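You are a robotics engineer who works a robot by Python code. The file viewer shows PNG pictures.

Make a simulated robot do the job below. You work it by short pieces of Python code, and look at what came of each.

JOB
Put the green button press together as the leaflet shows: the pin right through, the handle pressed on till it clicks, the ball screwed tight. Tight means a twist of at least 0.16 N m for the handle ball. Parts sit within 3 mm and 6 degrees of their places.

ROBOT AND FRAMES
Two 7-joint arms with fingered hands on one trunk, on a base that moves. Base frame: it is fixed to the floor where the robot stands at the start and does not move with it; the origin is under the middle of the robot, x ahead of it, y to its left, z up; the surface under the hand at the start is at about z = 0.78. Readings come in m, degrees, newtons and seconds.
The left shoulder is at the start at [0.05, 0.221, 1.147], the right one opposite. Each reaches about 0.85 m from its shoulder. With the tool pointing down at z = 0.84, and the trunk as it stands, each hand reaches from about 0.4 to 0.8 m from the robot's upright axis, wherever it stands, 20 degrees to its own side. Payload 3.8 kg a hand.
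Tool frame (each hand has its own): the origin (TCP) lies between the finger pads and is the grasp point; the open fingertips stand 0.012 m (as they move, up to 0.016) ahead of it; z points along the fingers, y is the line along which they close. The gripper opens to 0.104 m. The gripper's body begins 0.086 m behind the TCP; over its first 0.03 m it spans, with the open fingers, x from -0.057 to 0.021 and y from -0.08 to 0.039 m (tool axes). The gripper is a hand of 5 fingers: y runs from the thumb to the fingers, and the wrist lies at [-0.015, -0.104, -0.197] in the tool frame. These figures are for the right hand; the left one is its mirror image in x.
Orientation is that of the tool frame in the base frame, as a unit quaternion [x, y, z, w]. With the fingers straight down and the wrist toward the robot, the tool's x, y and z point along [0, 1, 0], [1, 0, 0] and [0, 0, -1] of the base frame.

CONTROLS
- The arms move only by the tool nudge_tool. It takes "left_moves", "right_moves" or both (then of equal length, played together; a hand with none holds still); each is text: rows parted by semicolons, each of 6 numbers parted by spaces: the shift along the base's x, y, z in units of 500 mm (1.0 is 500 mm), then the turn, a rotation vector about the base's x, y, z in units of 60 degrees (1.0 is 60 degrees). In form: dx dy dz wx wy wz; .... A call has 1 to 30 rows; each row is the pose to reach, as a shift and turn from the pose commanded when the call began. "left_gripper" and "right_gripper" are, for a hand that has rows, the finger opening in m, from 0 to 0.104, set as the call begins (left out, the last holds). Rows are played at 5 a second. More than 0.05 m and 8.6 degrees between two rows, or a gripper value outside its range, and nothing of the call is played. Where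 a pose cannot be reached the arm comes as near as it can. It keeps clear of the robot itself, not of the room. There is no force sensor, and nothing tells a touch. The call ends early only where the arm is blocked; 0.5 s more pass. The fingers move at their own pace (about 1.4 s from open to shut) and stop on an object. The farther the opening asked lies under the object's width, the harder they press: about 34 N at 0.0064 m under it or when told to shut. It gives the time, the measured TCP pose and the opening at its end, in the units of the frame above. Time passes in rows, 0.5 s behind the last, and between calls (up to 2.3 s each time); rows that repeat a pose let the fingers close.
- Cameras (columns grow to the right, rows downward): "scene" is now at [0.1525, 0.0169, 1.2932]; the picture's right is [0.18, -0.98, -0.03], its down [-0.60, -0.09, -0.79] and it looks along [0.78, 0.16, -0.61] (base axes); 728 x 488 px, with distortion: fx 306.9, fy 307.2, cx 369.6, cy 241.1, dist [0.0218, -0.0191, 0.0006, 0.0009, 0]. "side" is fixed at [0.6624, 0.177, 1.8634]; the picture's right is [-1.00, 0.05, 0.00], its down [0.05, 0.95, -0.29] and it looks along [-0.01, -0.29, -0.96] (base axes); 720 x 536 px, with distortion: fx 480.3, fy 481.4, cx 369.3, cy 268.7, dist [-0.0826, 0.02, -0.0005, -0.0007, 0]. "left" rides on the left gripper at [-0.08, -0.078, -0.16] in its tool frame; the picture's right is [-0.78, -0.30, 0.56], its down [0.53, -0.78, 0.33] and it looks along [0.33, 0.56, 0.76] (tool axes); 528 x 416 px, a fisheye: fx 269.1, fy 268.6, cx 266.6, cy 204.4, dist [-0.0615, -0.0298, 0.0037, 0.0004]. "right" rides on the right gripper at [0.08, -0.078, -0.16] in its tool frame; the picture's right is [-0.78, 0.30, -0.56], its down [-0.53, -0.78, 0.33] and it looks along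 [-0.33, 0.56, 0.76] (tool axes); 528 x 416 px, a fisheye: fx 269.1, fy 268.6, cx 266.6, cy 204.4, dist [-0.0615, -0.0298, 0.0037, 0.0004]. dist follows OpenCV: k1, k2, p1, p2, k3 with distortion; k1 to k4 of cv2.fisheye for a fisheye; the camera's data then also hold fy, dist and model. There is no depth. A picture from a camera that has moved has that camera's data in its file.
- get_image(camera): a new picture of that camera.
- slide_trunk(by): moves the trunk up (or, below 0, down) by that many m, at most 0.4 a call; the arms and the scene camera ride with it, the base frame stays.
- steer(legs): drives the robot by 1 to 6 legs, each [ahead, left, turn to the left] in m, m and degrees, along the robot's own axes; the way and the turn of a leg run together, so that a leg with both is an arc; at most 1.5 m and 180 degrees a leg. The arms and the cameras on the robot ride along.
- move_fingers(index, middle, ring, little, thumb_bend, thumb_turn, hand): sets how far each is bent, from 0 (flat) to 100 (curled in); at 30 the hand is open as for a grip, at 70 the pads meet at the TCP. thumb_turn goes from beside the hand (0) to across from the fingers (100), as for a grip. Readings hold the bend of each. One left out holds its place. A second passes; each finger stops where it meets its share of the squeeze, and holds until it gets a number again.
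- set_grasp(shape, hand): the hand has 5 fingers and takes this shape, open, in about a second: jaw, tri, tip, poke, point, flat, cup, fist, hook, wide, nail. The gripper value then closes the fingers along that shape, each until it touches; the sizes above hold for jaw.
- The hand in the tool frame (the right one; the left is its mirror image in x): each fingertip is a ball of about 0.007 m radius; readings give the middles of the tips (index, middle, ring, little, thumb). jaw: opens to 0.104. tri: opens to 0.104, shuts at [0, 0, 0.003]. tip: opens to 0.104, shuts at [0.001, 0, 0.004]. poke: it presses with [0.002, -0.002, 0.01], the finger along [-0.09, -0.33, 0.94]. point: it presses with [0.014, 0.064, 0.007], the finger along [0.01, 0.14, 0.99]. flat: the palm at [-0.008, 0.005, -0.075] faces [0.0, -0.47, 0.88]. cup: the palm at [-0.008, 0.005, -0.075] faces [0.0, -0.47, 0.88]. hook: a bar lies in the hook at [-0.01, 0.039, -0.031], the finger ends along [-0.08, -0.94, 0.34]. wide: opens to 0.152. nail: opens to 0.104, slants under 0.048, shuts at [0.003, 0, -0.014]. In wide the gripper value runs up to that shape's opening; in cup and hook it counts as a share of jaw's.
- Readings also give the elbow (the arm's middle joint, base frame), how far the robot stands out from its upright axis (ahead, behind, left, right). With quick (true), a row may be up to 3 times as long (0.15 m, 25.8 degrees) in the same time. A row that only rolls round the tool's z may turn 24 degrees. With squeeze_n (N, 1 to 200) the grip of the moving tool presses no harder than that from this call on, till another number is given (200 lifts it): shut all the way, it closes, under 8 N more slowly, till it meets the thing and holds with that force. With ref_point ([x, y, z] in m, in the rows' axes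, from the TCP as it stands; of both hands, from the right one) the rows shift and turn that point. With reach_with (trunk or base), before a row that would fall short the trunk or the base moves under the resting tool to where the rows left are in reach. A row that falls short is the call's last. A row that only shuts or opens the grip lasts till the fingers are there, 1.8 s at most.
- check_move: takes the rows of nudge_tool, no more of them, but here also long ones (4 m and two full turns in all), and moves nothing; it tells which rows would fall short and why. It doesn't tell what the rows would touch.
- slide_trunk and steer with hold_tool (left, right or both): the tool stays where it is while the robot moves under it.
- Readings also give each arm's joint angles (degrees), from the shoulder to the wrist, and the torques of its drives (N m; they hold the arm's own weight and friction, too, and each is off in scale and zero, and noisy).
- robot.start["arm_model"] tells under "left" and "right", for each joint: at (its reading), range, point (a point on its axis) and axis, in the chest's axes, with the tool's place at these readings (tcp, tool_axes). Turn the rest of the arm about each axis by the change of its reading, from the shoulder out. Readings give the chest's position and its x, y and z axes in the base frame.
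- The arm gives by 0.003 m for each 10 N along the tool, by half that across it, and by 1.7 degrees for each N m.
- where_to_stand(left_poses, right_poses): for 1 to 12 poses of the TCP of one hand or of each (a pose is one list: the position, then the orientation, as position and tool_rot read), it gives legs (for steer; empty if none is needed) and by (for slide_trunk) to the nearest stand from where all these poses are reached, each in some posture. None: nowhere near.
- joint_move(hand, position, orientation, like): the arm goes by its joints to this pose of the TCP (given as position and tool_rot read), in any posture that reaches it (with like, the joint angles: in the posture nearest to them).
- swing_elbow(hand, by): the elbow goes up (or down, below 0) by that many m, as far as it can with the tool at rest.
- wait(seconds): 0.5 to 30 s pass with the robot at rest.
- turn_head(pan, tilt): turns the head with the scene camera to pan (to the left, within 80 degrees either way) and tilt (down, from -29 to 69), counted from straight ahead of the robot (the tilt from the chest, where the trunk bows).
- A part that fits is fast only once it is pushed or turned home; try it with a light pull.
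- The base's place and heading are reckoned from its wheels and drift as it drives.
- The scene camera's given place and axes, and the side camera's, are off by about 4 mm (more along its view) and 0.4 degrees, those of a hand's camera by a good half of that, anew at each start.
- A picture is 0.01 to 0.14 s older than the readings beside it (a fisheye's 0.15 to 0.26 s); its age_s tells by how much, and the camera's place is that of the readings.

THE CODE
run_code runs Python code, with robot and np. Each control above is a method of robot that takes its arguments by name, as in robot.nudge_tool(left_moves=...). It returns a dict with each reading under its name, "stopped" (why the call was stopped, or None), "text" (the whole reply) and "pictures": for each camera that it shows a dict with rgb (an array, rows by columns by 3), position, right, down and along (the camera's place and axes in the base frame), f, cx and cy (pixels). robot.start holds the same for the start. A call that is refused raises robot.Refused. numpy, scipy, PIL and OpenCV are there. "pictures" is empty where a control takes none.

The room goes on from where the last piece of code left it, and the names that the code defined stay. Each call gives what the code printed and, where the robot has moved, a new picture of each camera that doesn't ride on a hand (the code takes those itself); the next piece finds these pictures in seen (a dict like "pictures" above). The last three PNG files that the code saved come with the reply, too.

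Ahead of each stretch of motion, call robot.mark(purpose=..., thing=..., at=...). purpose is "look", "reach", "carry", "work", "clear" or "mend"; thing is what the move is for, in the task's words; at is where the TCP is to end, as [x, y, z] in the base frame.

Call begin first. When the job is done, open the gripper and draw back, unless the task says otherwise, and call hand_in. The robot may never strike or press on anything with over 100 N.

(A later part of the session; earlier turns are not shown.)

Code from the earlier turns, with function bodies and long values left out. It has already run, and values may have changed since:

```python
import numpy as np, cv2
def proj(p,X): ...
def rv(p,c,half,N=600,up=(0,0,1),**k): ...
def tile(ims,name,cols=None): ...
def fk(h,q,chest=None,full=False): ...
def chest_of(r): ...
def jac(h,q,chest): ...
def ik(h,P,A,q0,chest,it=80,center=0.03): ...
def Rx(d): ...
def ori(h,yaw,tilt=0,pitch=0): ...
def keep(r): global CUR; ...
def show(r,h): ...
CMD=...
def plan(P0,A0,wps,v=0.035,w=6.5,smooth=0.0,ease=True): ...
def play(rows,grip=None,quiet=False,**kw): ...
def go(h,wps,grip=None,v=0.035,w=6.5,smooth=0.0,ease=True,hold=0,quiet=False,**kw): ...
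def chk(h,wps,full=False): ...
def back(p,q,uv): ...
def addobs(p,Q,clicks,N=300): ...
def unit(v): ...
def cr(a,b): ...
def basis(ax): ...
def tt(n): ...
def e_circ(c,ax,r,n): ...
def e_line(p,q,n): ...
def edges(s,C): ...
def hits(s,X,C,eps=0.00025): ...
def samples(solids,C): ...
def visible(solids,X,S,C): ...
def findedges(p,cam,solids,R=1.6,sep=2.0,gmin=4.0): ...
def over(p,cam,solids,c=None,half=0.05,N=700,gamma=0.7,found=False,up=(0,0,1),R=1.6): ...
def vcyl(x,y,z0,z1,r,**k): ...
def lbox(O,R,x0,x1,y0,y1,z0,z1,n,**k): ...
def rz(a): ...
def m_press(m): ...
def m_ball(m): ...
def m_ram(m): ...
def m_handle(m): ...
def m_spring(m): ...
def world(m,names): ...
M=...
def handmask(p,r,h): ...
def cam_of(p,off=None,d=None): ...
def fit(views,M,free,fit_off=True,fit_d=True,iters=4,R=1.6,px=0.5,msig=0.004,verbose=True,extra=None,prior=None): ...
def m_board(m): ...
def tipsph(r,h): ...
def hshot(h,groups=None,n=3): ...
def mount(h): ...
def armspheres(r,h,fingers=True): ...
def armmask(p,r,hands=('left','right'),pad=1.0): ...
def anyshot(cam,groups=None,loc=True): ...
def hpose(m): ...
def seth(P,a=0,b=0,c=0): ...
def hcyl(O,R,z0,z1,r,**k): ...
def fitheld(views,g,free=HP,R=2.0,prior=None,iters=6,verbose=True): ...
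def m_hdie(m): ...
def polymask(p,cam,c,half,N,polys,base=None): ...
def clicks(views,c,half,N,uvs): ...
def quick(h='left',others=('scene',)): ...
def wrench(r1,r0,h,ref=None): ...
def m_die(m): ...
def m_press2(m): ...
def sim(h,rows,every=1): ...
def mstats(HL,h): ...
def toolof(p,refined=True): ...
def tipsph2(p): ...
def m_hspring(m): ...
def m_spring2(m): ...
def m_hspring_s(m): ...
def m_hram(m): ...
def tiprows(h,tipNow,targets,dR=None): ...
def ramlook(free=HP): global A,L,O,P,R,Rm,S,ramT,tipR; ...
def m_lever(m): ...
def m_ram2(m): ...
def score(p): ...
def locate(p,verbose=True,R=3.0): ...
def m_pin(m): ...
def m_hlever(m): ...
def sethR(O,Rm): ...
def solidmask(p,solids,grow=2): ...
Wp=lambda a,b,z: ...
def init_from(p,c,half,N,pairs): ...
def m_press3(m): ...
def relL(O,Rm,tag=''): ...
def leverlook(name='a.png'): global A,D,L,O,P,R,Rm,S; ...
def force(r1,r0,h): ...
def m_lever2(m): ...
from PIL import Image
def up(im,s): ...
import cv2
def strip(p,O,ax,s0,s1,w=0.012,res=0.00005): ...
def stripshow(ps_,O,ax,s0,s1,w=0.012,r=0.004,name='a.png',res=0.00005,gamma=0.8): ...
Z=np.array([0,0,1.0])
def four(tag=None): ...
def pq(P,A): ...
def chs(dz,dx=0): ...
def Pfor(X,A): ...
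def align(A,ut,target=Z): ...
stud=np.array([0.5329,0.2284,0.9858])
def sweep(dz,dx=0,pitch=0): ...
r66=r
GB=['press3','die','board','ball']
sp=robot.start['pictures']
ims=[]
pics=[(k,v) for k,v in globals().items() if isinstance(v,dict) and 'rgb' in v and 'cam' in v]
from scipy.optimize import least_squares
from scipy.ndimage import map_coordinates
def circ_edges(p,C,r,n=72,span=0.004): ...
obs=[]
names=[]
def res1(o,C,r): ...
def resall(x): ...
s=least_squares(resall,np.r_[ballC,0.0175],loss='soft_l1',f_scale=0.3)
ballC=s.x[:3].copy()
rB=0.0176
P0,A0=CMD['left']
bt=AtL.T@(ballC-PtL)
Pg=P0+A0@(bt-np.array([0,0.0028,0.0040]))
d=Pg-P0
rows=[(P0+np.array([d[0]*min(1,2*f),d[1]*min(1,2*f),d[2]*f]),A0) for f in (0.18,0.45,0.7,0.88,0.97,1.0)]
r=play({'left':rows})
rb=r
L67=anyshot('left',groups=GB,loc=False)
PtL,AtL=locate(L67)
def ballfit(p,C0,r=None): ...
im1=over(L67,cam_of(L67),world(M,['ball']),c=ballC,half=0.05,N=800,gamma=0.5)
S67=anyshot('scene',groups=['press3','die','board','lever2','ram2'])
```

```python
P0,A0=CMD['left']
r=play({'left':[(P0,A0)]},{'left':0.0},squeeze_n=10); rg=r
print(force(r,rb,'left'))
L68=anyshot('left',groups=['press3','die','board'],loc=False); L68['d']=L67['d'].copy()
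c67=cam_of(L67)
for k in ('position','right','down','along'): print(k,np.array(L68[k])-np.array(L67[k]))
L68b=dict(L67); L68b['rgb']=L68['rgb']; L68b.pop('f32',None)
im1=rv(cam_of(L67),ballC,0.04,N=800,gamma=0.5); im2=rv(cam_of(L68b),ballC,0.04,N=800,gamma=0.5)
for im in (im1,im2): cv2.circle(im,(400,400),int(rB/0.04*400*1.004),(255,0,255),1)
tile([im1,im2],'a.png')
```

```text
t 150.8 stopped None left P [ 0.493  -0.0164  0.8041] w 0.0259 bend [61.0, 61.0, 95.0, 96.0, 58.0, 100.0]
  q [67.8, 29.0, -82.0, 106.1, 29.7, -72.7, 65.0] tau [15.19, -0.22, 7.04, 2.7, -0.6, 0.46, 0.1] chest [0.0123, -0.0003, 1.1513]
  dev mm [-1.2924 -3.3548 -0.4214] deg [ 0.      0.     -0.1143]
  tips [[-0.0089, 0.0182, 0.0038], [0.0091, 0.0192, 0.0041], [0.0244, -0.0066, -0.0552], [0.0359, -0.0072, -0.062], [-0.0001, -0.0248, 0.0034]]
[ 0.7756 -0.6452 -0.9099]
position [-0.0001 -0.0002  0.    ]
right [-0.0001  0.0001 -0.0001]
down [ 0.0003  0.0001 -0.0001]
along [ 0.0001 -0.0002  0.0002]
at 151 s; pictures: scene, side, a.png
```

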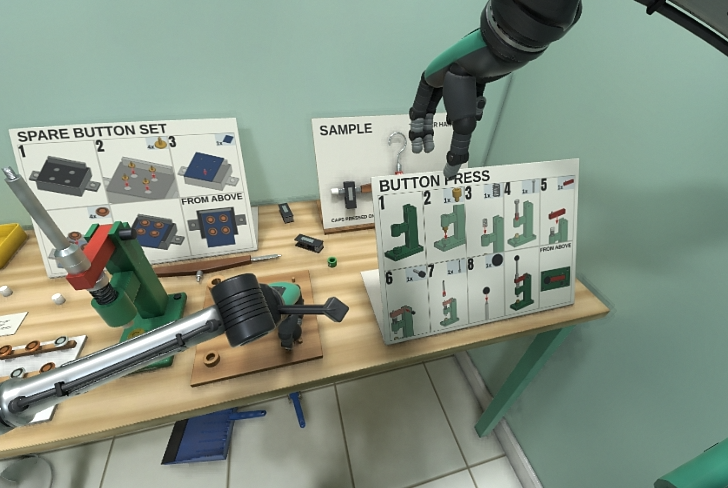

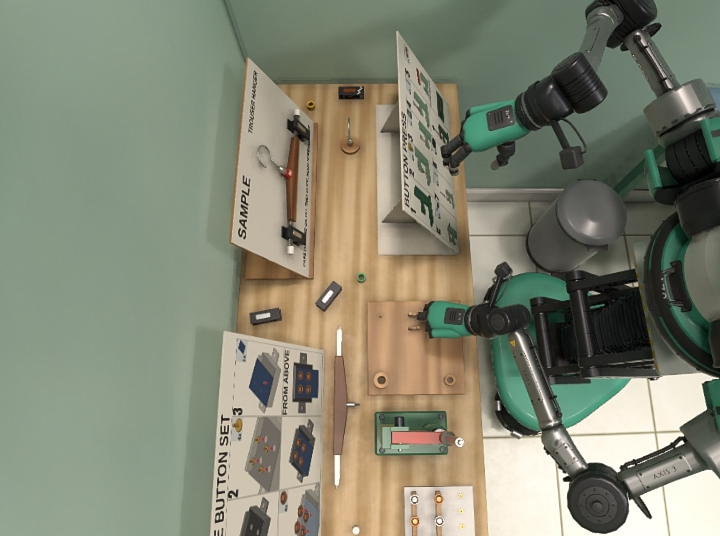

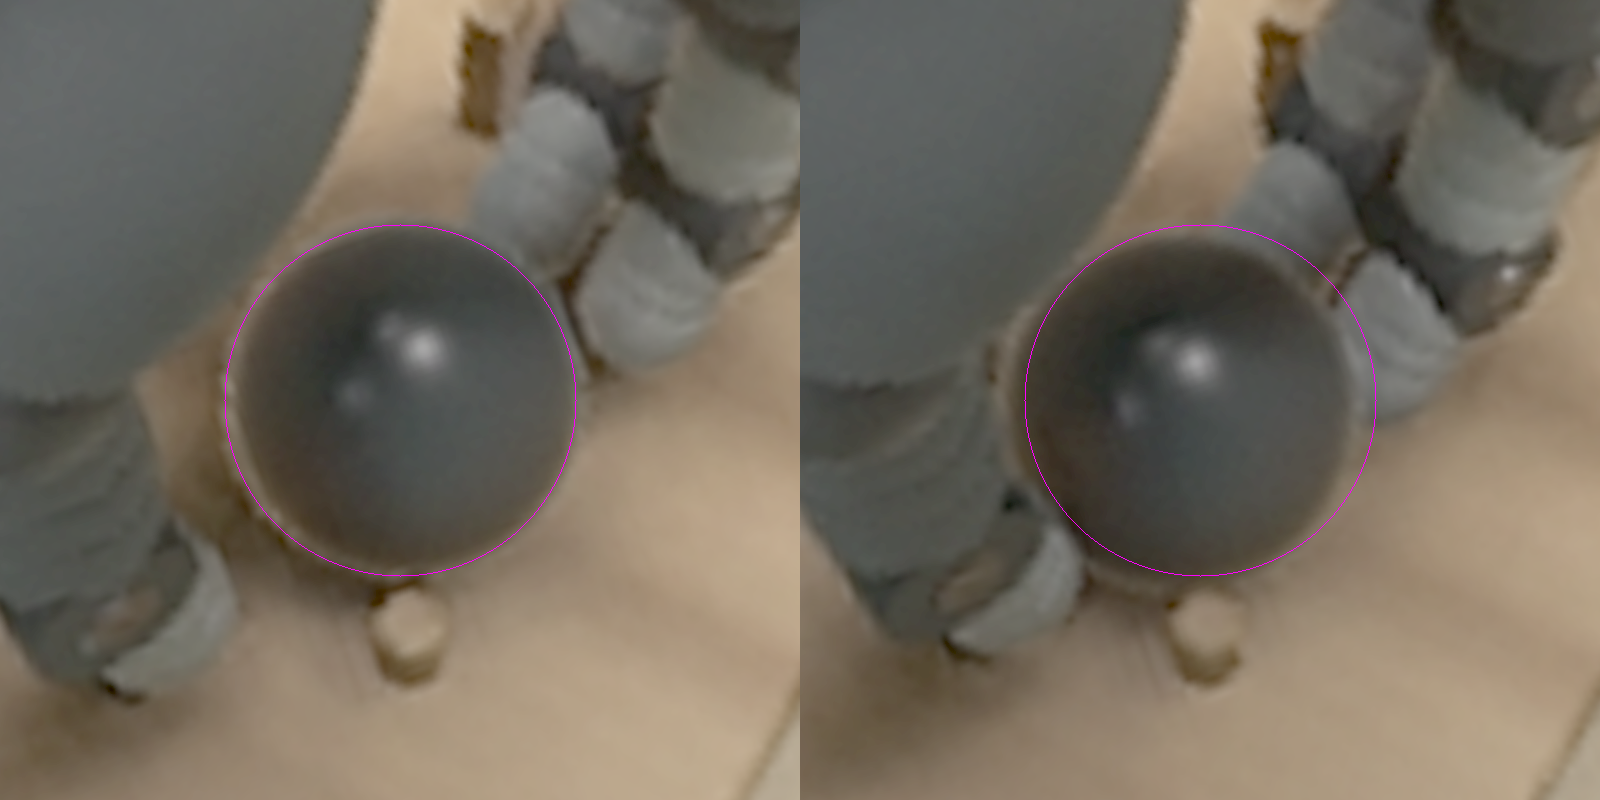

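```python
PLc,ALc=CMD['left']; PRc,ARc=CMD['right']
robot.mark(purpose='carry',thing='ball',at=[0.533,0.229,1.158])
r=robot.slide_trunk(by=0.15); keep(r)
print(r['stopped'],r['left_position'],r['right_position'],r['chest position'],r['chest axes'],r['left_gripper_width'],r['left_fingertips'],r['left_tool_rot'],r['left_joint angles'])
r=robot.turn_head(pan=20,tilt=30); keep(r); r69=r
print(r['left_position'],r['head pan, tilt'],r['time_s'])
```

```text
None [0.4945, -0.0136, 0.9538] [0.459, -0.2194, 1.28] [-0.0243, 0.0001, 1.3041] [[0.9998, 0.0, -0.0191], [0.0, 1.0, 0.0001], [0.0191, -0.0001, 0.9998]] 0.0231 [[-0.0088, 0.0181, 0.0045], [0.0079, 0.0194, 0.0035], [0.0249, -0.0036, -0.0653], [0.0375, -0.0048, -0.071], [0.0003, -0.0219, 0.0024]] [0.795, 0.607, -0.002, -0.002] [40.2, 18.7, -56.1, 97.4, 18.4, -76.3, 42.6]
[0.495, -0.0139, 0.954] [20.0, 30.0] 154.6
at 155 s; pictures: scene, side
```

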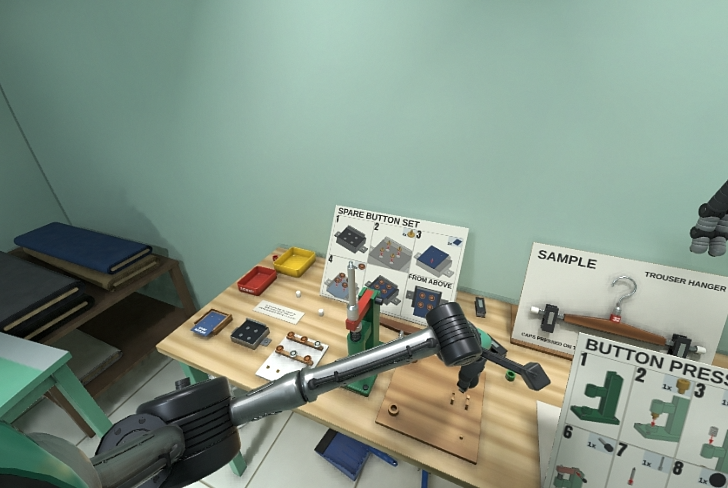

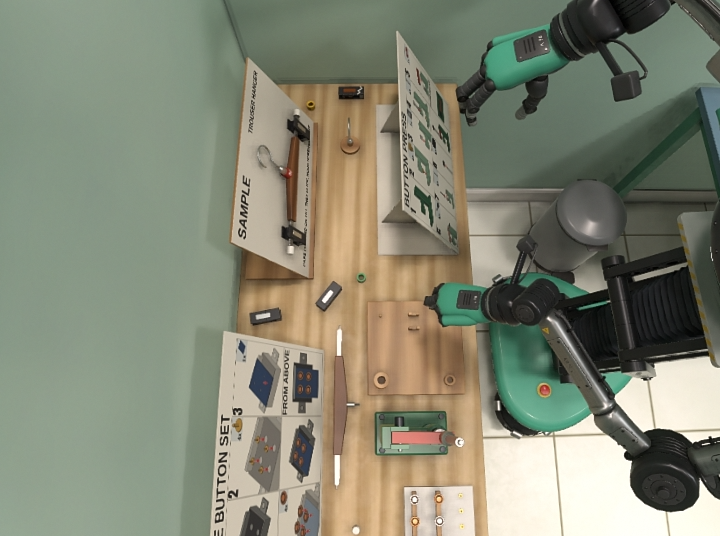

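```python
CMD['left']=(PLc+np.array([0,0,0.15]),ALc); CMD['right']=(PRc+np.array([0,0,0.15]),ARc)
ch=chest_of(CUR); qL=np.array(CUR['left_joint angles'])
Bc=np.array([0.533,0.229,1.14]); sweep(0)
S69=anyshot('scene',groups=['press3','die','board','lever2','ram2'],loc=True)
D69=anyshot('side',groups=['press3','die','board'])
L69=anyshot('left',groups=['press3','die','board'],loc=False)
P0,A0=CMD['left']
im1=rv(cam_of(L69),P0+A0@np.array([0,0,0.003]),0.04,N=600,gamma=0.5)
im2=over(S69,cam_of(S69),world(M,['press3','lever2','ram2','board']),c=np.array([0.55,0.2,0.97]),half=0.18,N=600)
im3=rv(cam_of(D69),stud+[0,0,0.14],0.06,N=600)
tile([im1,im2,im3],'a.png')
stripshow([S69,D69],stud,Z,-0.02,0.16,w=0.02,r=0.007,res=0.0001,name='b.png')
```

```text
0 [ 77.  59. -67. 107.  59. -76.  47.]
   30 [ 95.  52. -89. 106.  57. -88.  83.]
   60 [ 107.   41. -105.   96.   68.  -99.  112.]
   90 [ 112.   28. -116.   80.   85. -106.  134.]
   120 [ 111.   19. -121.   61.  102. -113.  152.]
   150 [ 110.    7. -141.   39.  132. -115.  166.]
   fail at 160
   0 [ 77.  59. -67. 107.  59. -76.  47.]
   -30 [ 75.  61. -65. 101.  80. -66.   8.]
   -60 [ 72.  55. -58.  87.  98. -74. -33.]
   -90 [ 79.  46. -64.  69. 110. -89. -67.]
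   -120 [  89.   34.  -77.   48.  117. -106.  -99.]
   -150 [ 104.   13. -138.   25.  158. -115. -142.]
   fail at -160
[(171, 0.208)]

  d scene [ 0.43 -0.44 -0.05] [-0.044 -0.066 -0.007]
at 155 s; pictures: a.png, b.png
```

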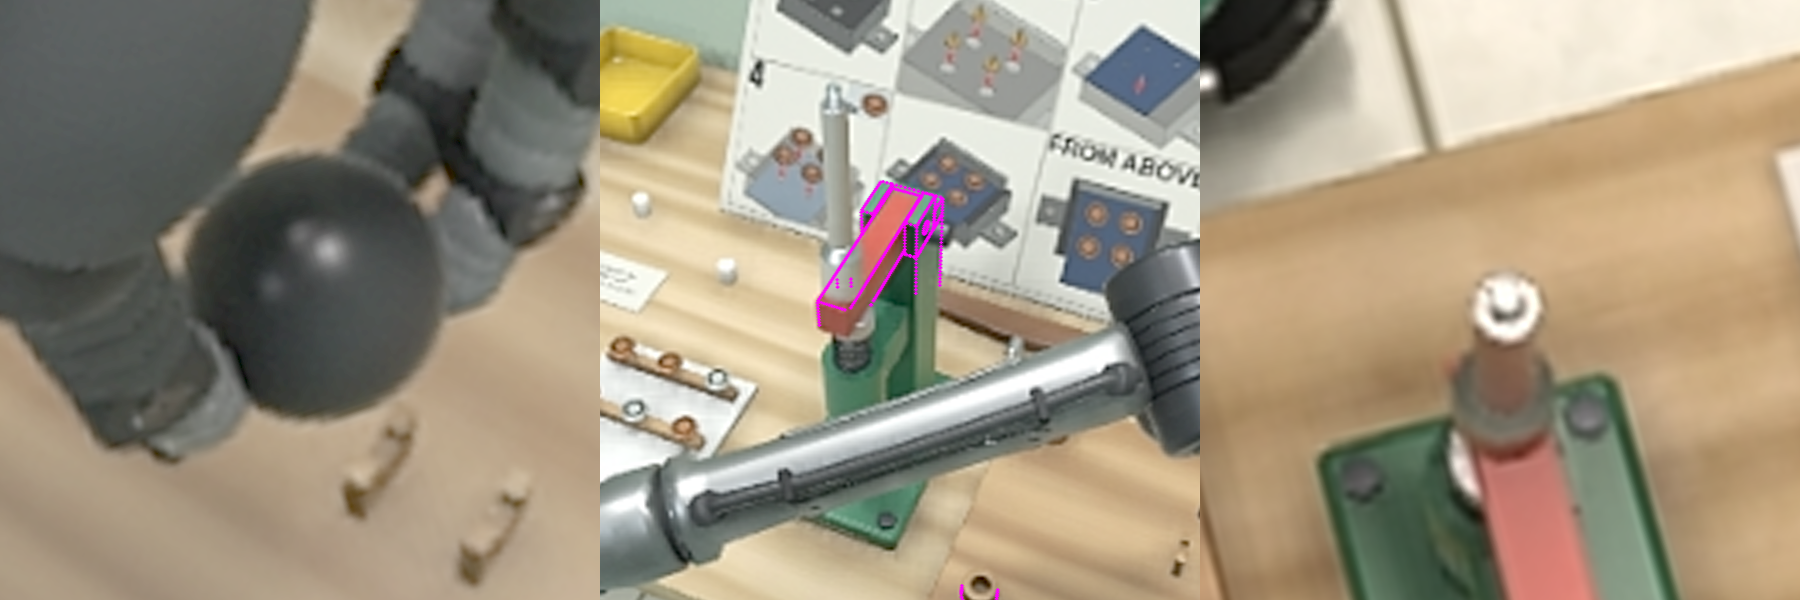

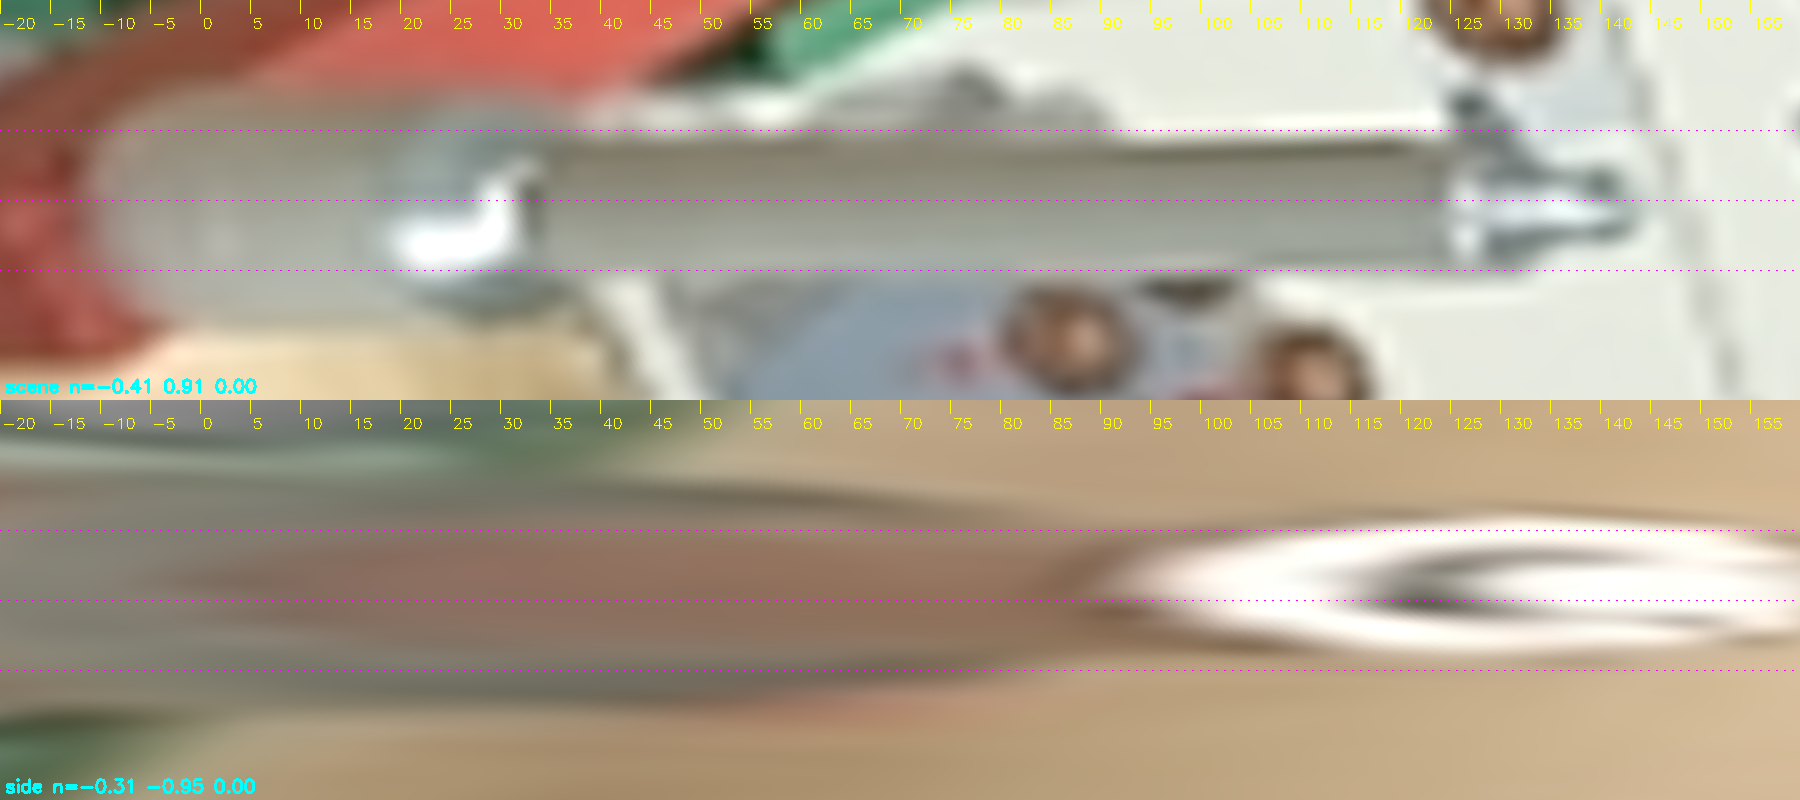

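```python
def circ_edges2(p,C,r,n=90,span=0.003,minc=18):
    c=cam_of(p); E=np.array(c['position']); v=C-E; D=np.linalg.norm(v); v/=D
    a=np.cross(v,Z); a/=np.linalg.norm(a); b=np.cross(v,a)
    th=np.linspace(0,2*np.pi,n,endpoint=False); rr=np.linspace(r-span,r+span,41)
    dirs=np.cos(th)[:,None]*a+np.sin(th)[:,None]*b
    X=C+rr[None,:,None]*dirs[:,None,:]
    uv=proj(c,X.reshape(-1,3)).reshape(n,41,2)
    g=np.asarray(p['rgb'],float).mean(2)
    lum=map_coordinates(g,[uv[...,1],uv[...,0]],order=3,mode='nearest')
    out=[]
    for i in range(n):
        lo=lum[i,:6].mean(); hi=lum[i,-6:].mean()
        if hi-lo<minc or lo>85: continue
        k=np.argmax(lum[i]>(lo+hi)/2)
        if k<5 or k>36: continue
        f=((lo+hi)/2-lum[i,k-1])/(lum[i,k]-lum[i,k-1]); ri=rr[k-1]+f*(rr[1]-rr[0])
        d=C+ri*dirs[i]-E; out.append(d/np.linalg.norm(d))
    return (E,np.array(out),D) if len(out)>8 else None
def ballfit(ps_,C0,prior=None,psig=0.002,r=None,verbose=True):
    r=r or rB; C=C0.copy()
    for it in range(4):
        os_=[circ_edges2(p,C,r,span=0.004 if (it<2 or p['cam'] in('scene','side')) else 0.0025) for p in ps_]; os_=[o for o in os_ if o is not None]
        if not os_: return None
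        pr_=C0 if prior is None else prior
        s1=least_squares(lambda x:np.concatenate([res1(o,x/1000,r)*1000/(o[2]/0.2) for o in os_]+[(x/1000-pr_)/psig*0.3]),C*1000,loss='soft_l1',f_scale=0.15); C=s1.x/1000
    if verbose: print('ball',np.round(C*1000,2),[(len(o[1]),round(float(np.median(np.abs(res1(o,C,r))))*1000,2)) for o in os_])
    return C
Pt_,At_=toolof(L69,refined=False) if 'd' not in L69 else toolof(L69)
Cb=ballfit([L69],Pt_+At_@np.array([0,0.002,0.003]))
bT=At_.T@(Cb-Pt_); print('ball in tool',bT*1000)
C7=ballfit([L67],ballC); print('check on L67',(C7-ballC)*1000)
top=np.array([0.5333,0.2293,1.127])
YA,YB=95,-115
A95=ori('left',YA,0)
offL=np.array([-0.002,-0.001,0.0])
Ppl=top+np.array([0,0,0.0155+0.012])-A95@bT-offL
P0,A0=CMD['left']
wps=[(np.array([0.497,0.035,1.07]),ori('left',22,0)),(np.array([0.518,0.15,1.168]),ori('left',68,0)),(Ppl+np.array([-0.002,-0.02,0.014]),ori('left',92,0)),(Ppl,A95)]
rows=plan(P0,A0,wps,v=0.03,w=7.5,smooth=1.0); print(len(rows),Ppl)
chk('left',wps+[(Ppl-[0,0,0.02],ori('left',y,0)) for y in (95,45,0,-45,-90,-115)])
sim('left',rows,3)
```

```text
ball [496.12 -13.98 952.85] [(60, 0.13)]
ball in tool [0.4078 1.8498 2.3434]
ball [498.46 -14.39 795.68] [(47, 0.09)]
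check on L67 [ 3.5855  1.1004 -4.9183]
18 [0.5359 0.2285 1.1568]
every row is in reach
[ 0.4945 -0.0086  0.9653] [ 41.  18. -56.  99.  17. -80.  46.] 0.0 [0.21  0.291 1.095]
[0.4961 0.0186 1.03  ] [ 44.  15. -52. 103.  11. -99.  60.] 0.0 [0.226 0.275 1.107]
[0.5009 0.0556 1.0864] [  54.   15.  -52.  101.   14. -115.   76.] 0.0 [0.255 0.276 1.144]
[0.5101 0.1068 1.1312] [  85.   27.  -79.   97.   50. -115.  109.] 0.0 [0.288 0.327 1.28 ]
[0.5206 0.1584 1.1652] [ 101.   28.  -93.   88.   69. -115.  124.] 0.0 [0.283 0.332 1.349]
[0.533  0.2115 1.1638] [ 106.   28. -102.   78.   78. -115.  134.] 0.0 [0.279 0.332 1.367]
[0.5359 0.2285 1.1568] [ 106.   28. -104.   76.   79. -115.  135.] 0.0 [0.278 0.335 1.366]
at 155 s; pictures: scene, side
```

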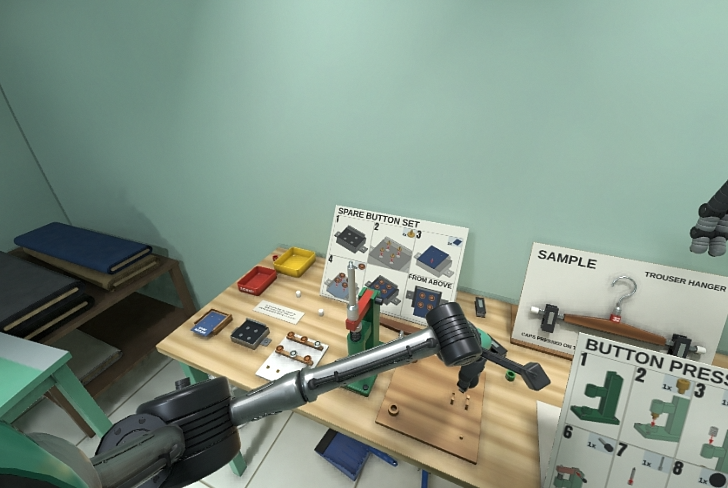

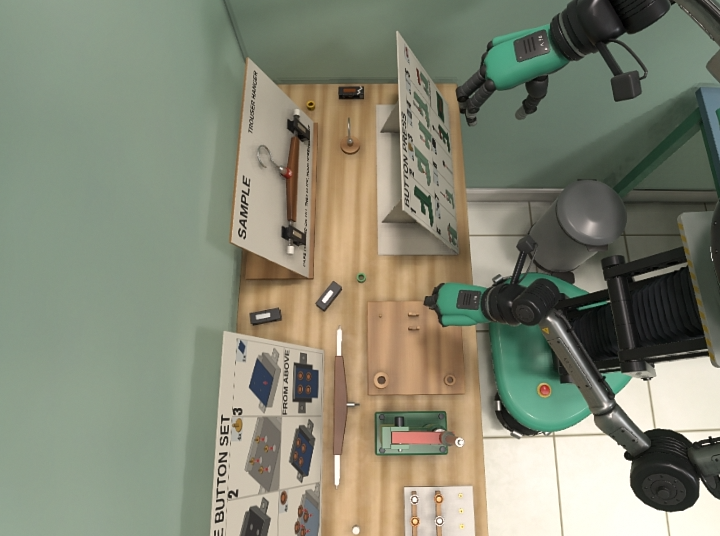

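```python
def family(h,P,A,q0,chest,n=60,step=3.0):
    out=[]
    for sg in (1,-1):
        q=np.array(ik(h,P,A,q0,chest,center=0)[0]); prev=None
        for i in range(n):
            J=jac(h,q,chest); J=J[2] if isinstance(J,tuple) else J
            nv=np.linalg.svd(J)[2][-1]
            if prev is None: nv=nv*sg*np.sign(nv[0])
            elif nv@prev<0: nv=-nv
            prev=nv
            o=ik(h,P,A,q+step*nv,chest,it=10,center=0)
            if o[1]>0.001 or o[2]>0.3 or np.linalg.norm(o[0]-q)<0.5: break
            q=o[0]; out.append(q.copy())
    return out
o=fk('left',qL,ch,full=True); print([type(x) for x in o],len(o))
def elbow(h,q,chest):
    o=fk(h,q,chest,full=True); Jl=o[2]
    return Jl[3][0] if isinstance(Jl[3],(tuple,list)) else Jl[3]
print(o[2][3], CUR['left_elbow'])
```

```text
[<class 'numpy.ndarray'>, <class 'numpy.ndarray'>, <class 'list'>] 3
(array([0.2077, 0.2922, 1.0936]), array([-0.5303, -0.5265, -0.6645])) [0.2082, 0.2951, 1.0946]
at 155 s; pictures: none, as the robot has not moved
```

```python
for yaw,q0 in ((100,[112,28,-116,80,85,-106,134]),(80,[112,28,-116,80,85,-106,134]),(0,[77,59,-67,107,59,-76,47]),(-90,[79,46,-64,69,110,-89,-67]),(-115,[89,34,-77,48,117,-106,-99])):
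    F=family('left',Bc,ori('left',yaw,0),np.array(q0,float),ch)
    F.sort(key=lambda q:q[0])
    print('yaw',yaw)
    for q in F[::max(1,len(F)//8)]: print('   ',np.round(q),np.round(elbow('left',q,ch),3))
P0,A0=CMD['left']
F=family('left',P0,A0,qL,ch); F.sort(key=lambda q:q[0]); print('now')
for q in F[::max(1,len(F)//10)]: print('   ',np.round(q),np.round(elbow('left',q,ch),3))
```

```text
yaw 100
    [ 104.   28. -104.   74.   80. -115.  140.] [0.282 0.331 1.357]
    [ 107.   27. -109.   74.   84. -113.  140.] [0.28  0.328 1.369]
    [ 112.   25. -117.   74.   90. -108.  141.] [0.278 0.321 1.388]
    [ 115.   23. -123.   74.   95. -105.  140.] [0.276 0.314 1.402]
    [ 118.   21. -128.   74.  100. -102.  140.] [0.273 0.305 1.416]
    [ 121.   19. -134.   74.  104.  -99.  139.] [0.27  0.294 1.429]
    [ 124.   16. -140.   74.  109.  -95.  138.] [0.267 0.282 1.441]
    [ 127.   13. -145.   74.  114.  -92.  137.] [0.264 0.269 1.451]
yaw 80
    [  96.   35.  -91.   86.   63. -115.  124.] [0.271 0.364 1.323]
    [ 100.   35.  -97.   86.   68. -112.  125.] [0.269 0.363 1.339]
    [ 104.   34. -103.   86.   72. -109.  126.] [0.268 0.361 1.356]
    [ 108.   33. -108.   86.   76. -106.  127.] [0.266 0.358 1.372]
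    [ 112.   32. -114.   86.   80. -103.  128.] [0.264 0.352 1.388]
    [ 118.   29. -122.   86.   86.  -98.  128.] [0.26  0.343 1.409]
    [ 121.   27. -127.   86.   90.  -95.  128.] [0.258 0.334 1.424]
    [ 125.   25. -133.   86.   94.  -91.  128.] [0.255 0.323 1.439]
    [ 128.   22. -138.   86.   99.  -87.  128.] [0.251 0.31  1.453]
    [ 131.   18. -143.   86.  104.  -84.  127.] [0.248 0.296 1.466]
    [ 133.   16. -147.   86.  107.  -81.  126.] [0.245 0.285 1.475]
yaw 0
    [  38.    5.    0.  107.    6. -107.    1.] [0.213 0.249 1.088]
    [  38.   -4.    7.  107.   -5. -107.   -8.] [0.215 0.202 1.09 ]
    [  40.  -14.   13.  107.  -15. -106.  -17.] [0.217 0.157 1.1  ]
    [ 44.  36. -22. 107.  36. -97.  28.] [0.201 0.383 1.144]
    [ 57.  51. -43. 107.  50. -86.  40.] [0.193 0.436 1.211]
    [ 78.  59. -69. 107.  60. -75.  48.] [0.186 0.458 1.276]
    [100.  61. -95. 107.  67. -67.  52.] [0.182 0.462 1.328]
    [ 122.   57. -121.  107.   74.  -57.   56.] [0.178 0.453 1.382]
    [ 140.   47. -145.  107.   83.  -43.   60.] [0.174 0.422 1.447]
yaw -90
    [  58.   23.  -11.   69.   68. -115.  -67.] [0.259 0.329 1.18 ]
    [  61.   31.  -25.   69.   81. -107.  -65.] [0.25  0.363 1.199]
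    [ 67.  39. -41.  69.  94. -99. -65.] [0.243 0.39  1.227]
    [ 76.  44. -57.  69. 106. -92. -66.] [0.237 0.408 1.258]
    [ 87.  48. -77.  69. 118. -85. -69.] [0.233 0.418 1.294]
    [ 97.  48. -95.  69. 129. -79. -72.] [0.23  0.42  1.325]
    [ 108.   47. -112.   69.  140.  -75.  -77.] [0.229 0.415 1.356]
    [ 117.   43. -128.   69.  153.  -71.  -83.] [0.23  0.403 1.387]
yaw -115
    [  74.   29.  -40.   51.   90. -115.  -91.] [0.275 0.344 1.246]
    [  77.   31.  -50.   51.   98. -111.  -91.] [0.273 0.354 1.259]
    [  81.   34.  -61.   51.  107. -107.  -92.] [0.271 0.363 1.275]
    [  86.   36.  -72.   51.  115. -104.  -93.] [0.269 0.368 1.291]
    [  92.   37.  -85.   51.  124. -100.  -95.] [0.267 0.372 1.311]
    [ 97.  37. -96.  51. 132. -97. -98.] [0.266 0.372 1.328]
    [ 102.   36. -107.   51.  140.  -95. -100.] [0.265 0.369 1.344]
    [ 107.   34. -118.   51.  148.  -92. -103.] [0.265 0.363 1.361]
    [ 111.   32. -129.   51.  157.  -91. -107.] [0.266 0.355 1.376]
now
    [ 12. -23. -15.  97. -18. -76.  -3.] [0.093 0.1   1.048]
    [ 17. -10. -24.  97.  -9. -79.   9.] [0.118 0.159 1.036]
    [ 24.   2. -35.  97.   2. -80.  22.] [0.15  0.216 1.043]
    [ 32.  13. -46.  97.  11. -79.  34.] [0.183 0.264 1.067]
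    [ 45.  21. -61.  97.  21. -75.  47.] [0.22  0.303 1.109]
    [ 57.  26. -76.  97.  29. -70.  57.] [0.248 0.322 1.155]
    [ 70.  27. -91.  97.  36. -64.  67.] [0.271 0.328 1.206]
    [  83.   25. -106.   97.   42.  -58.   77.] [0.288 0.32  1.258]
    [  96.   20. -120.   97.   47.  -50.   86.] [0.298 0.299 1.311]
    [ 107.   12. -134.   97.   51.  -41.   97.] [0.3   0.263 1.361]
    [ 115.    2. -145.   97.   53.  -31.  110.] [0.292 0.215 1.401]
at 155 s; pictures: none, as the robot has not moved
```

```python
P0,A0=CMD['left']
qs=np.array([90,23,-113,97,44,-54,81.]); q=np.array(ik('left',P0,A0,qs,ch,center=0)[0])
for i,(P,A) in enumerate(rows):
    q=np.array(ik('left',P,A,q,ch,center=0)[0])
    if i%3==0 or i==len(rows)-1: print(np.round(P,3),np.round(q),np.round(elbow('left',q,ch),3))
robot.mark(purpose='carry',thing='ball',at=list(map(float,Ppl)))
r=robot.swing_elbow(hand='left',by=0.18); keep(r); show(r,'left'); print(r['left_elbow'])
sim('left',rows,3)
```

```text
[ 0.495 -0.009  0.965] [  90.   24. -112.   99.   45.  -57.   84.] [0.293 0.314 1.289]
[0.496 0.019 1.03 ] [  96.   25. -107.  103.   52.  -75.   97.] [0.292 0.318 1.316]
[0.501 0.056 1.086] [ 100.   25. -103.  101.   60.  -90.  108.] [0.289 0.32  1.339]
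[0.51  0.107 1.131] [ 103.   27. -100.   97.   67. -102.  117.] [0.284 0.328 1.355]
[0.521 0.158 1.165] [ 105.   28.  -98.   88.   73. -112.  125.] [0.28  0.331 1.364]
[0.533 0.212 1.164] [ 106.   28. -102.   78.   78. -115.  134.] [0.279 0.332 1.367]
[0.536 0.228 1.157] [ 105.   29. -103.   76.   78. -115.  135.] [0.279 0.336 1.363]
t 156.4 stopped None left P [ 0.4949 -0.0144  0.9542] w 0.0235 bend [60.0, 61.0, 100.0, 100.0, 60.0, 100.0]
  q [87.1, 24.3, -110.1, 97.8, 43.8, -55.6, 79.2] tau [16.76, 0.64, 7.76, 0.26, -0.49, 0.1, 0.08] chest [-0.0239, -0.0008, 1.3044]
  dev mm [ 0.6076 -1.3548 -0.3214] deg [ 0.0909  0.0698 -0.1143]
  tips [[-0.0088, 0.0181, 0.0045], [0.0089, 0.0188, 0.0034], [0.0249, -0.0036, -0.0653], [0.0375, -0.0048, -0.071], [0.0008, -0.021, 0.0033]]
[0.2932, 0.3157, 1.2708]
[ 0.4945 -0.0086  0.9653] [  87.   25. -109.   99.   44.  -59.   82.] 0.0 [0.291 0.318 1.276]
[0.4961 0.0186 1.03  ] [  92.   26. -103.  103.   50.  -78.   95.] 0.0 [0.291 0.322 1.3  ]
[0.5009 0.0556 1.0864] [ 96.  26. -98. 102.  57. -93. 106.] 0.0 [0.29  0.323 1.321]
[0.5101 0.1068 1.1312] [  99.   28.  -96.   97.   64. -105.  116.] 0.0 [0.286 0.33  1.34 ]
[0.5206 0.1584 1.1652] [ 102.   28.  -95.   88.   70. -114.  125.] 0.0 [0.282 0.332 1.355]
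[0.533  0.2115 1.1638] [ 106.   28. -102.   78.   78. -115.  134.] 0.0 [0.279 0.332 1.368]
[0.5359 0.2285 1.1568] [ 106.   29. -104.   76.   79. -115.  135.] 0.0 [0.279 0.335 1.366]
at 156 s; pictures: scene, side
```

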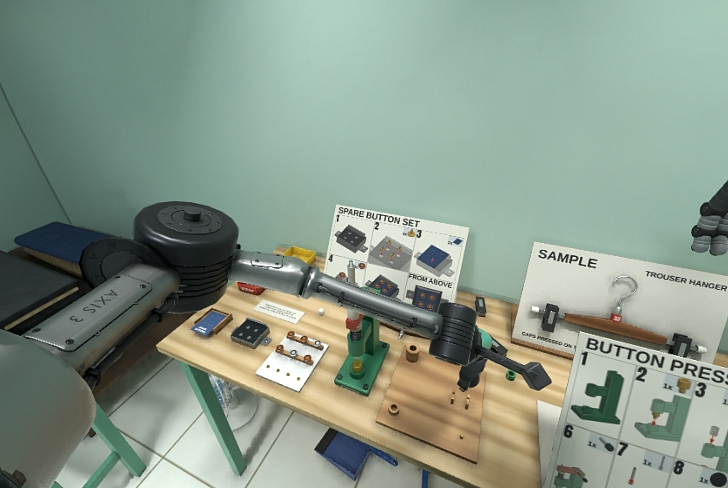

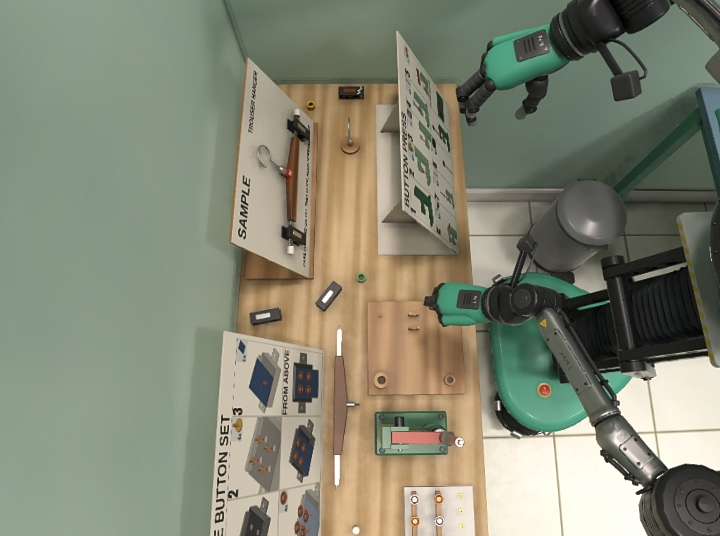

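```python
YA=88
A95=ori('left',YA,0)
Ppl=top+np.array([0,0,0.0155+0.013])-A95@bT-offL
P0,A0=CMD['left']
wps=[(np.array([0.497,0.035,1.07]),ori('left',20,0)),(np.array([0.518,0.15,1.168]),ori('left',62,0)),(Ppl+np.array([-0.002,-0.02,0.014]),ori('left',84,0)),(Ppl,A95)]
r=go('left',wps,v=0.028,w=7.0,smooth=1.0,hold=1); r70=r
print(r['left_elbow'], r["left joints allow a turn about the tool's z of"] if "left joints allow a turn about the tool's z of" in r else None)
GP=['press3','die','board','lever2','ram2']
L70=anyshot('left',groups=GP,loc=False); PtL,AtL=locate(L70)
S70=anyshot('scene',groups=GP); D70=anyshot('side',groups=GP)
Cb=ballfit([L70,S70],PtL+AtL@bT); print('rel top',(Cb-top)*1000,'pred',(PtL+AtL@bT-top)*1000)
stripshow([L70,S70],top,Z,-0.11,0.06,w=0.025,r=0.007,res=0.0001,name='b.png')
Image.fromarray(up(L70['rgb'],2.2)).save('hands.png')
```

```text
t 160.6 stopped None left P [0.5358 0.2291 1.1568] w 0.023 bend [61.0, 61.0, 100.0, 100.0, 60.0, 100.0]
  q [113.5, 29.1, -114.5, 80.6, 84.8, -106.3, 131.5] tau [18.22, -0.66, 6.09, -2.12, -0.54, -0.6, 0.08] chest [-0.0251, 0.0005, 1.3058]
  dev mm [ 0.1571  0.6629 -1.0434] deg [-0.2251  0.2331 -0.177 ]
  tips [[-0.0078, 0.0179, 0.0053], [0.0089, 0.0188, 0.0034], [0.0249, -0.0036, -0.0653], [0.0375, -0.0048, -0.071], [0.001, -0.022, 0.0031]]
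[0.2697, 0.3401, 1.3964] [230.0, -60.0]
[(372, 0.397)]

  d left [ 3.41 -0.42  0.32] [-0.016 -0.109  0.062]
  tool(img) [ 537.8448  228.6423 1156.3957]  -cmd [ 2.2018  0.2053 -1.4477] [-0.2321  0.0893 -0.3374]  read-cmd [ 0.1571  0.6629 -1.0434]
[(409, 0.174)]

  d scene [ 0.02 -0.57  0.05] [-0.031 -0.065 -0.071]
ball [ 538.31  231.28 1155.44] [(64, 0.37), (75, 1.01)]
rel top [ 5.0125  1.9825 28.4374] pred [ 4.2091  1.1978 27.0453]
at 161 s; pictures: scene, side, b.png, hands.png
```

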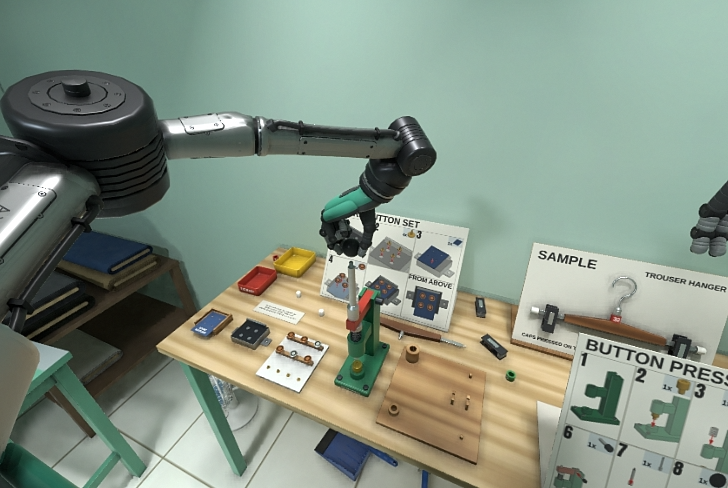

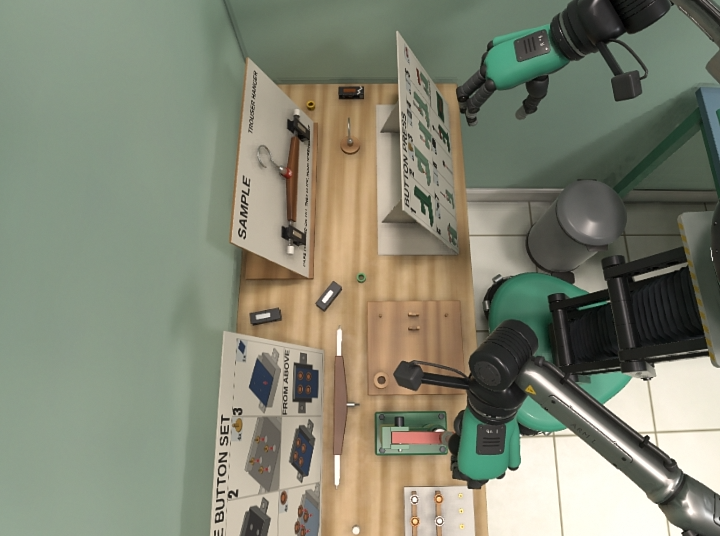

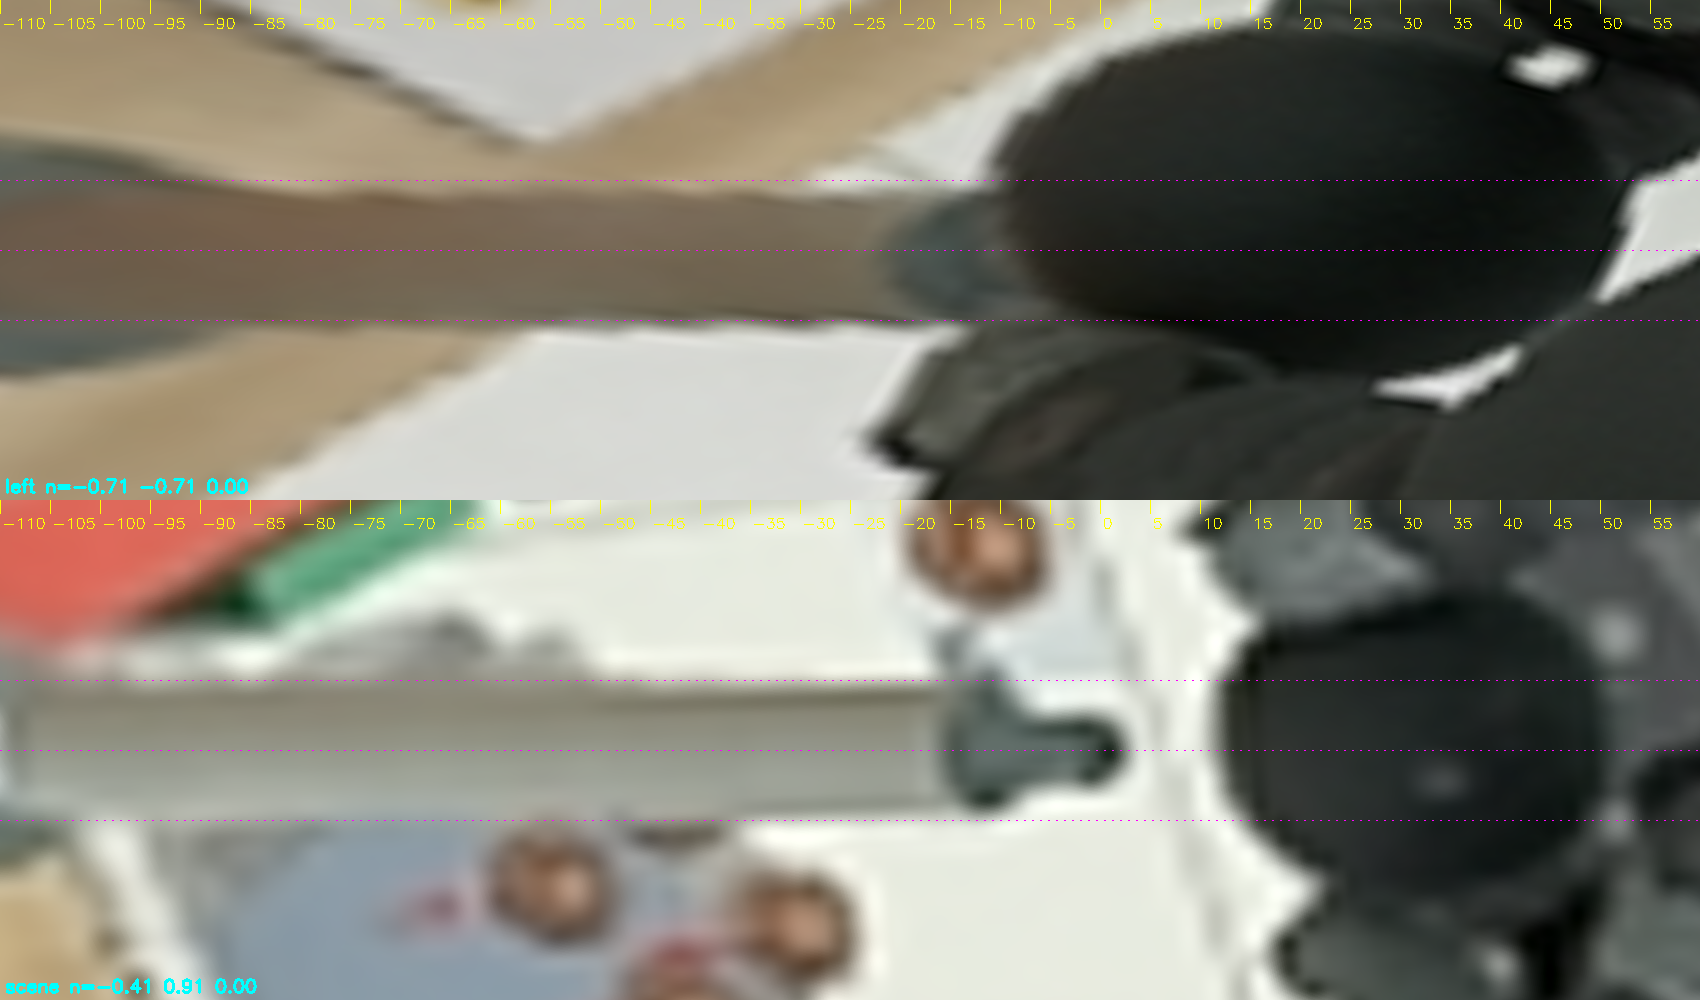

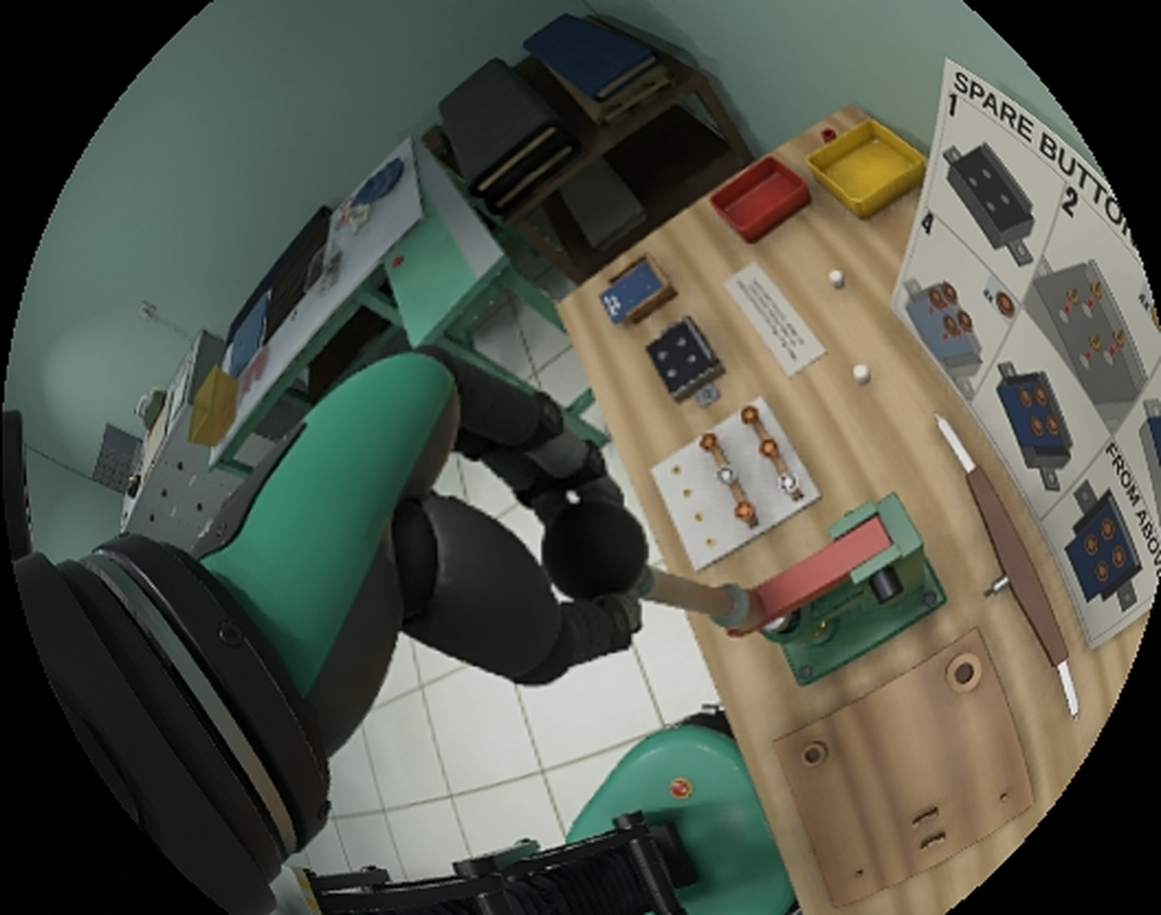

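```python
P0,A0=CMD['left']
d=np.array([-0.0053,-0.0017,-0.0095])
rows=[(P0+d*np.array([min(1,1.3*f),min(1,1.3*f),f]),A0) for f in (0.35,0.7,0.92,1.0,1.0)]
robot.mark(purpose='carry',thing='ball',at=list(map(float,P0+d)))
r=play({'left':rows}); r71=r
L71=anyshot('left',groups=['press3','die','board'],loc=False); PtL,AtL=locate(L71)
S71=anyshot('scene',groups=['press3','die','board','ram2']); D71=anyshot('side',groups=GP)
print('pred',(PtL+AtL@bT-top)*1000)
stripshow([L71,S71],top,Z,-0.06,0.05,w=0.022,r=0.007,res=0.00006,name='b.png',gamma=0.55)
def ballview(ps_,C,N=700,half=0.035,name='a.png'):
    ims=[]
    for p in ps_:
        im=rv(cam_of(p),C,half,N=N,gamma=0.5).copy(); cv2.circle(im,(N//2,N//2),int(round(rB/half*N/2)),(255,0,255),1); ims.append(im)
    tile(ims,name)
ballview([L71,S71],top+[0,0,0.0185])
```

```text
t 161.7 stopped None left P [0.5291 0.2259 1.1484] w 0.0228 bend [61.0, 61.0, 100.0, 100.0, 60.0, 100.0]
  q [112.9, 29.4, -114.5, 82.1, 84.7, -106.3, 133.4] tau [18.03, -0.66, 6.08, -2.14, -0.51, -0.59, 0.08] chest [-0.0251, 0.0005, 1.3058]
  dev mm [-1.2429 -0.8371  0.0566] deg [-0.2251  0.2331  0.1667]
  tips [[-0.0078, 0.0179, 0.0053], [0.0089, 0.0188, 0.0034], [0.0249, -0.0036, -0.0653], [0.0375, -0.0048, -0.071], [0.001, -0.022, 0.0031]]
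[(337, 0.579)]

  d left [ 2.88 -1.12  0.51] [-0.071 -0.146  0.023]
  tool(img) [ 531.446   226.1677 1146.9333]  -cmd [ 1.103  -0.5693 -1.4101] [-0.2471 -0.0058  0.1577]  read-cmd [-1.2429 -0.8371  0.0566]
[(382, 0.188)]

  d scene [ 0.05 -0.47  0.08] [-0.031 -0.069 -0.088]
pred [-2.2018 -1.2804 17.5819]
at 162 s; pictures: scene, side, b.png, a.png
```

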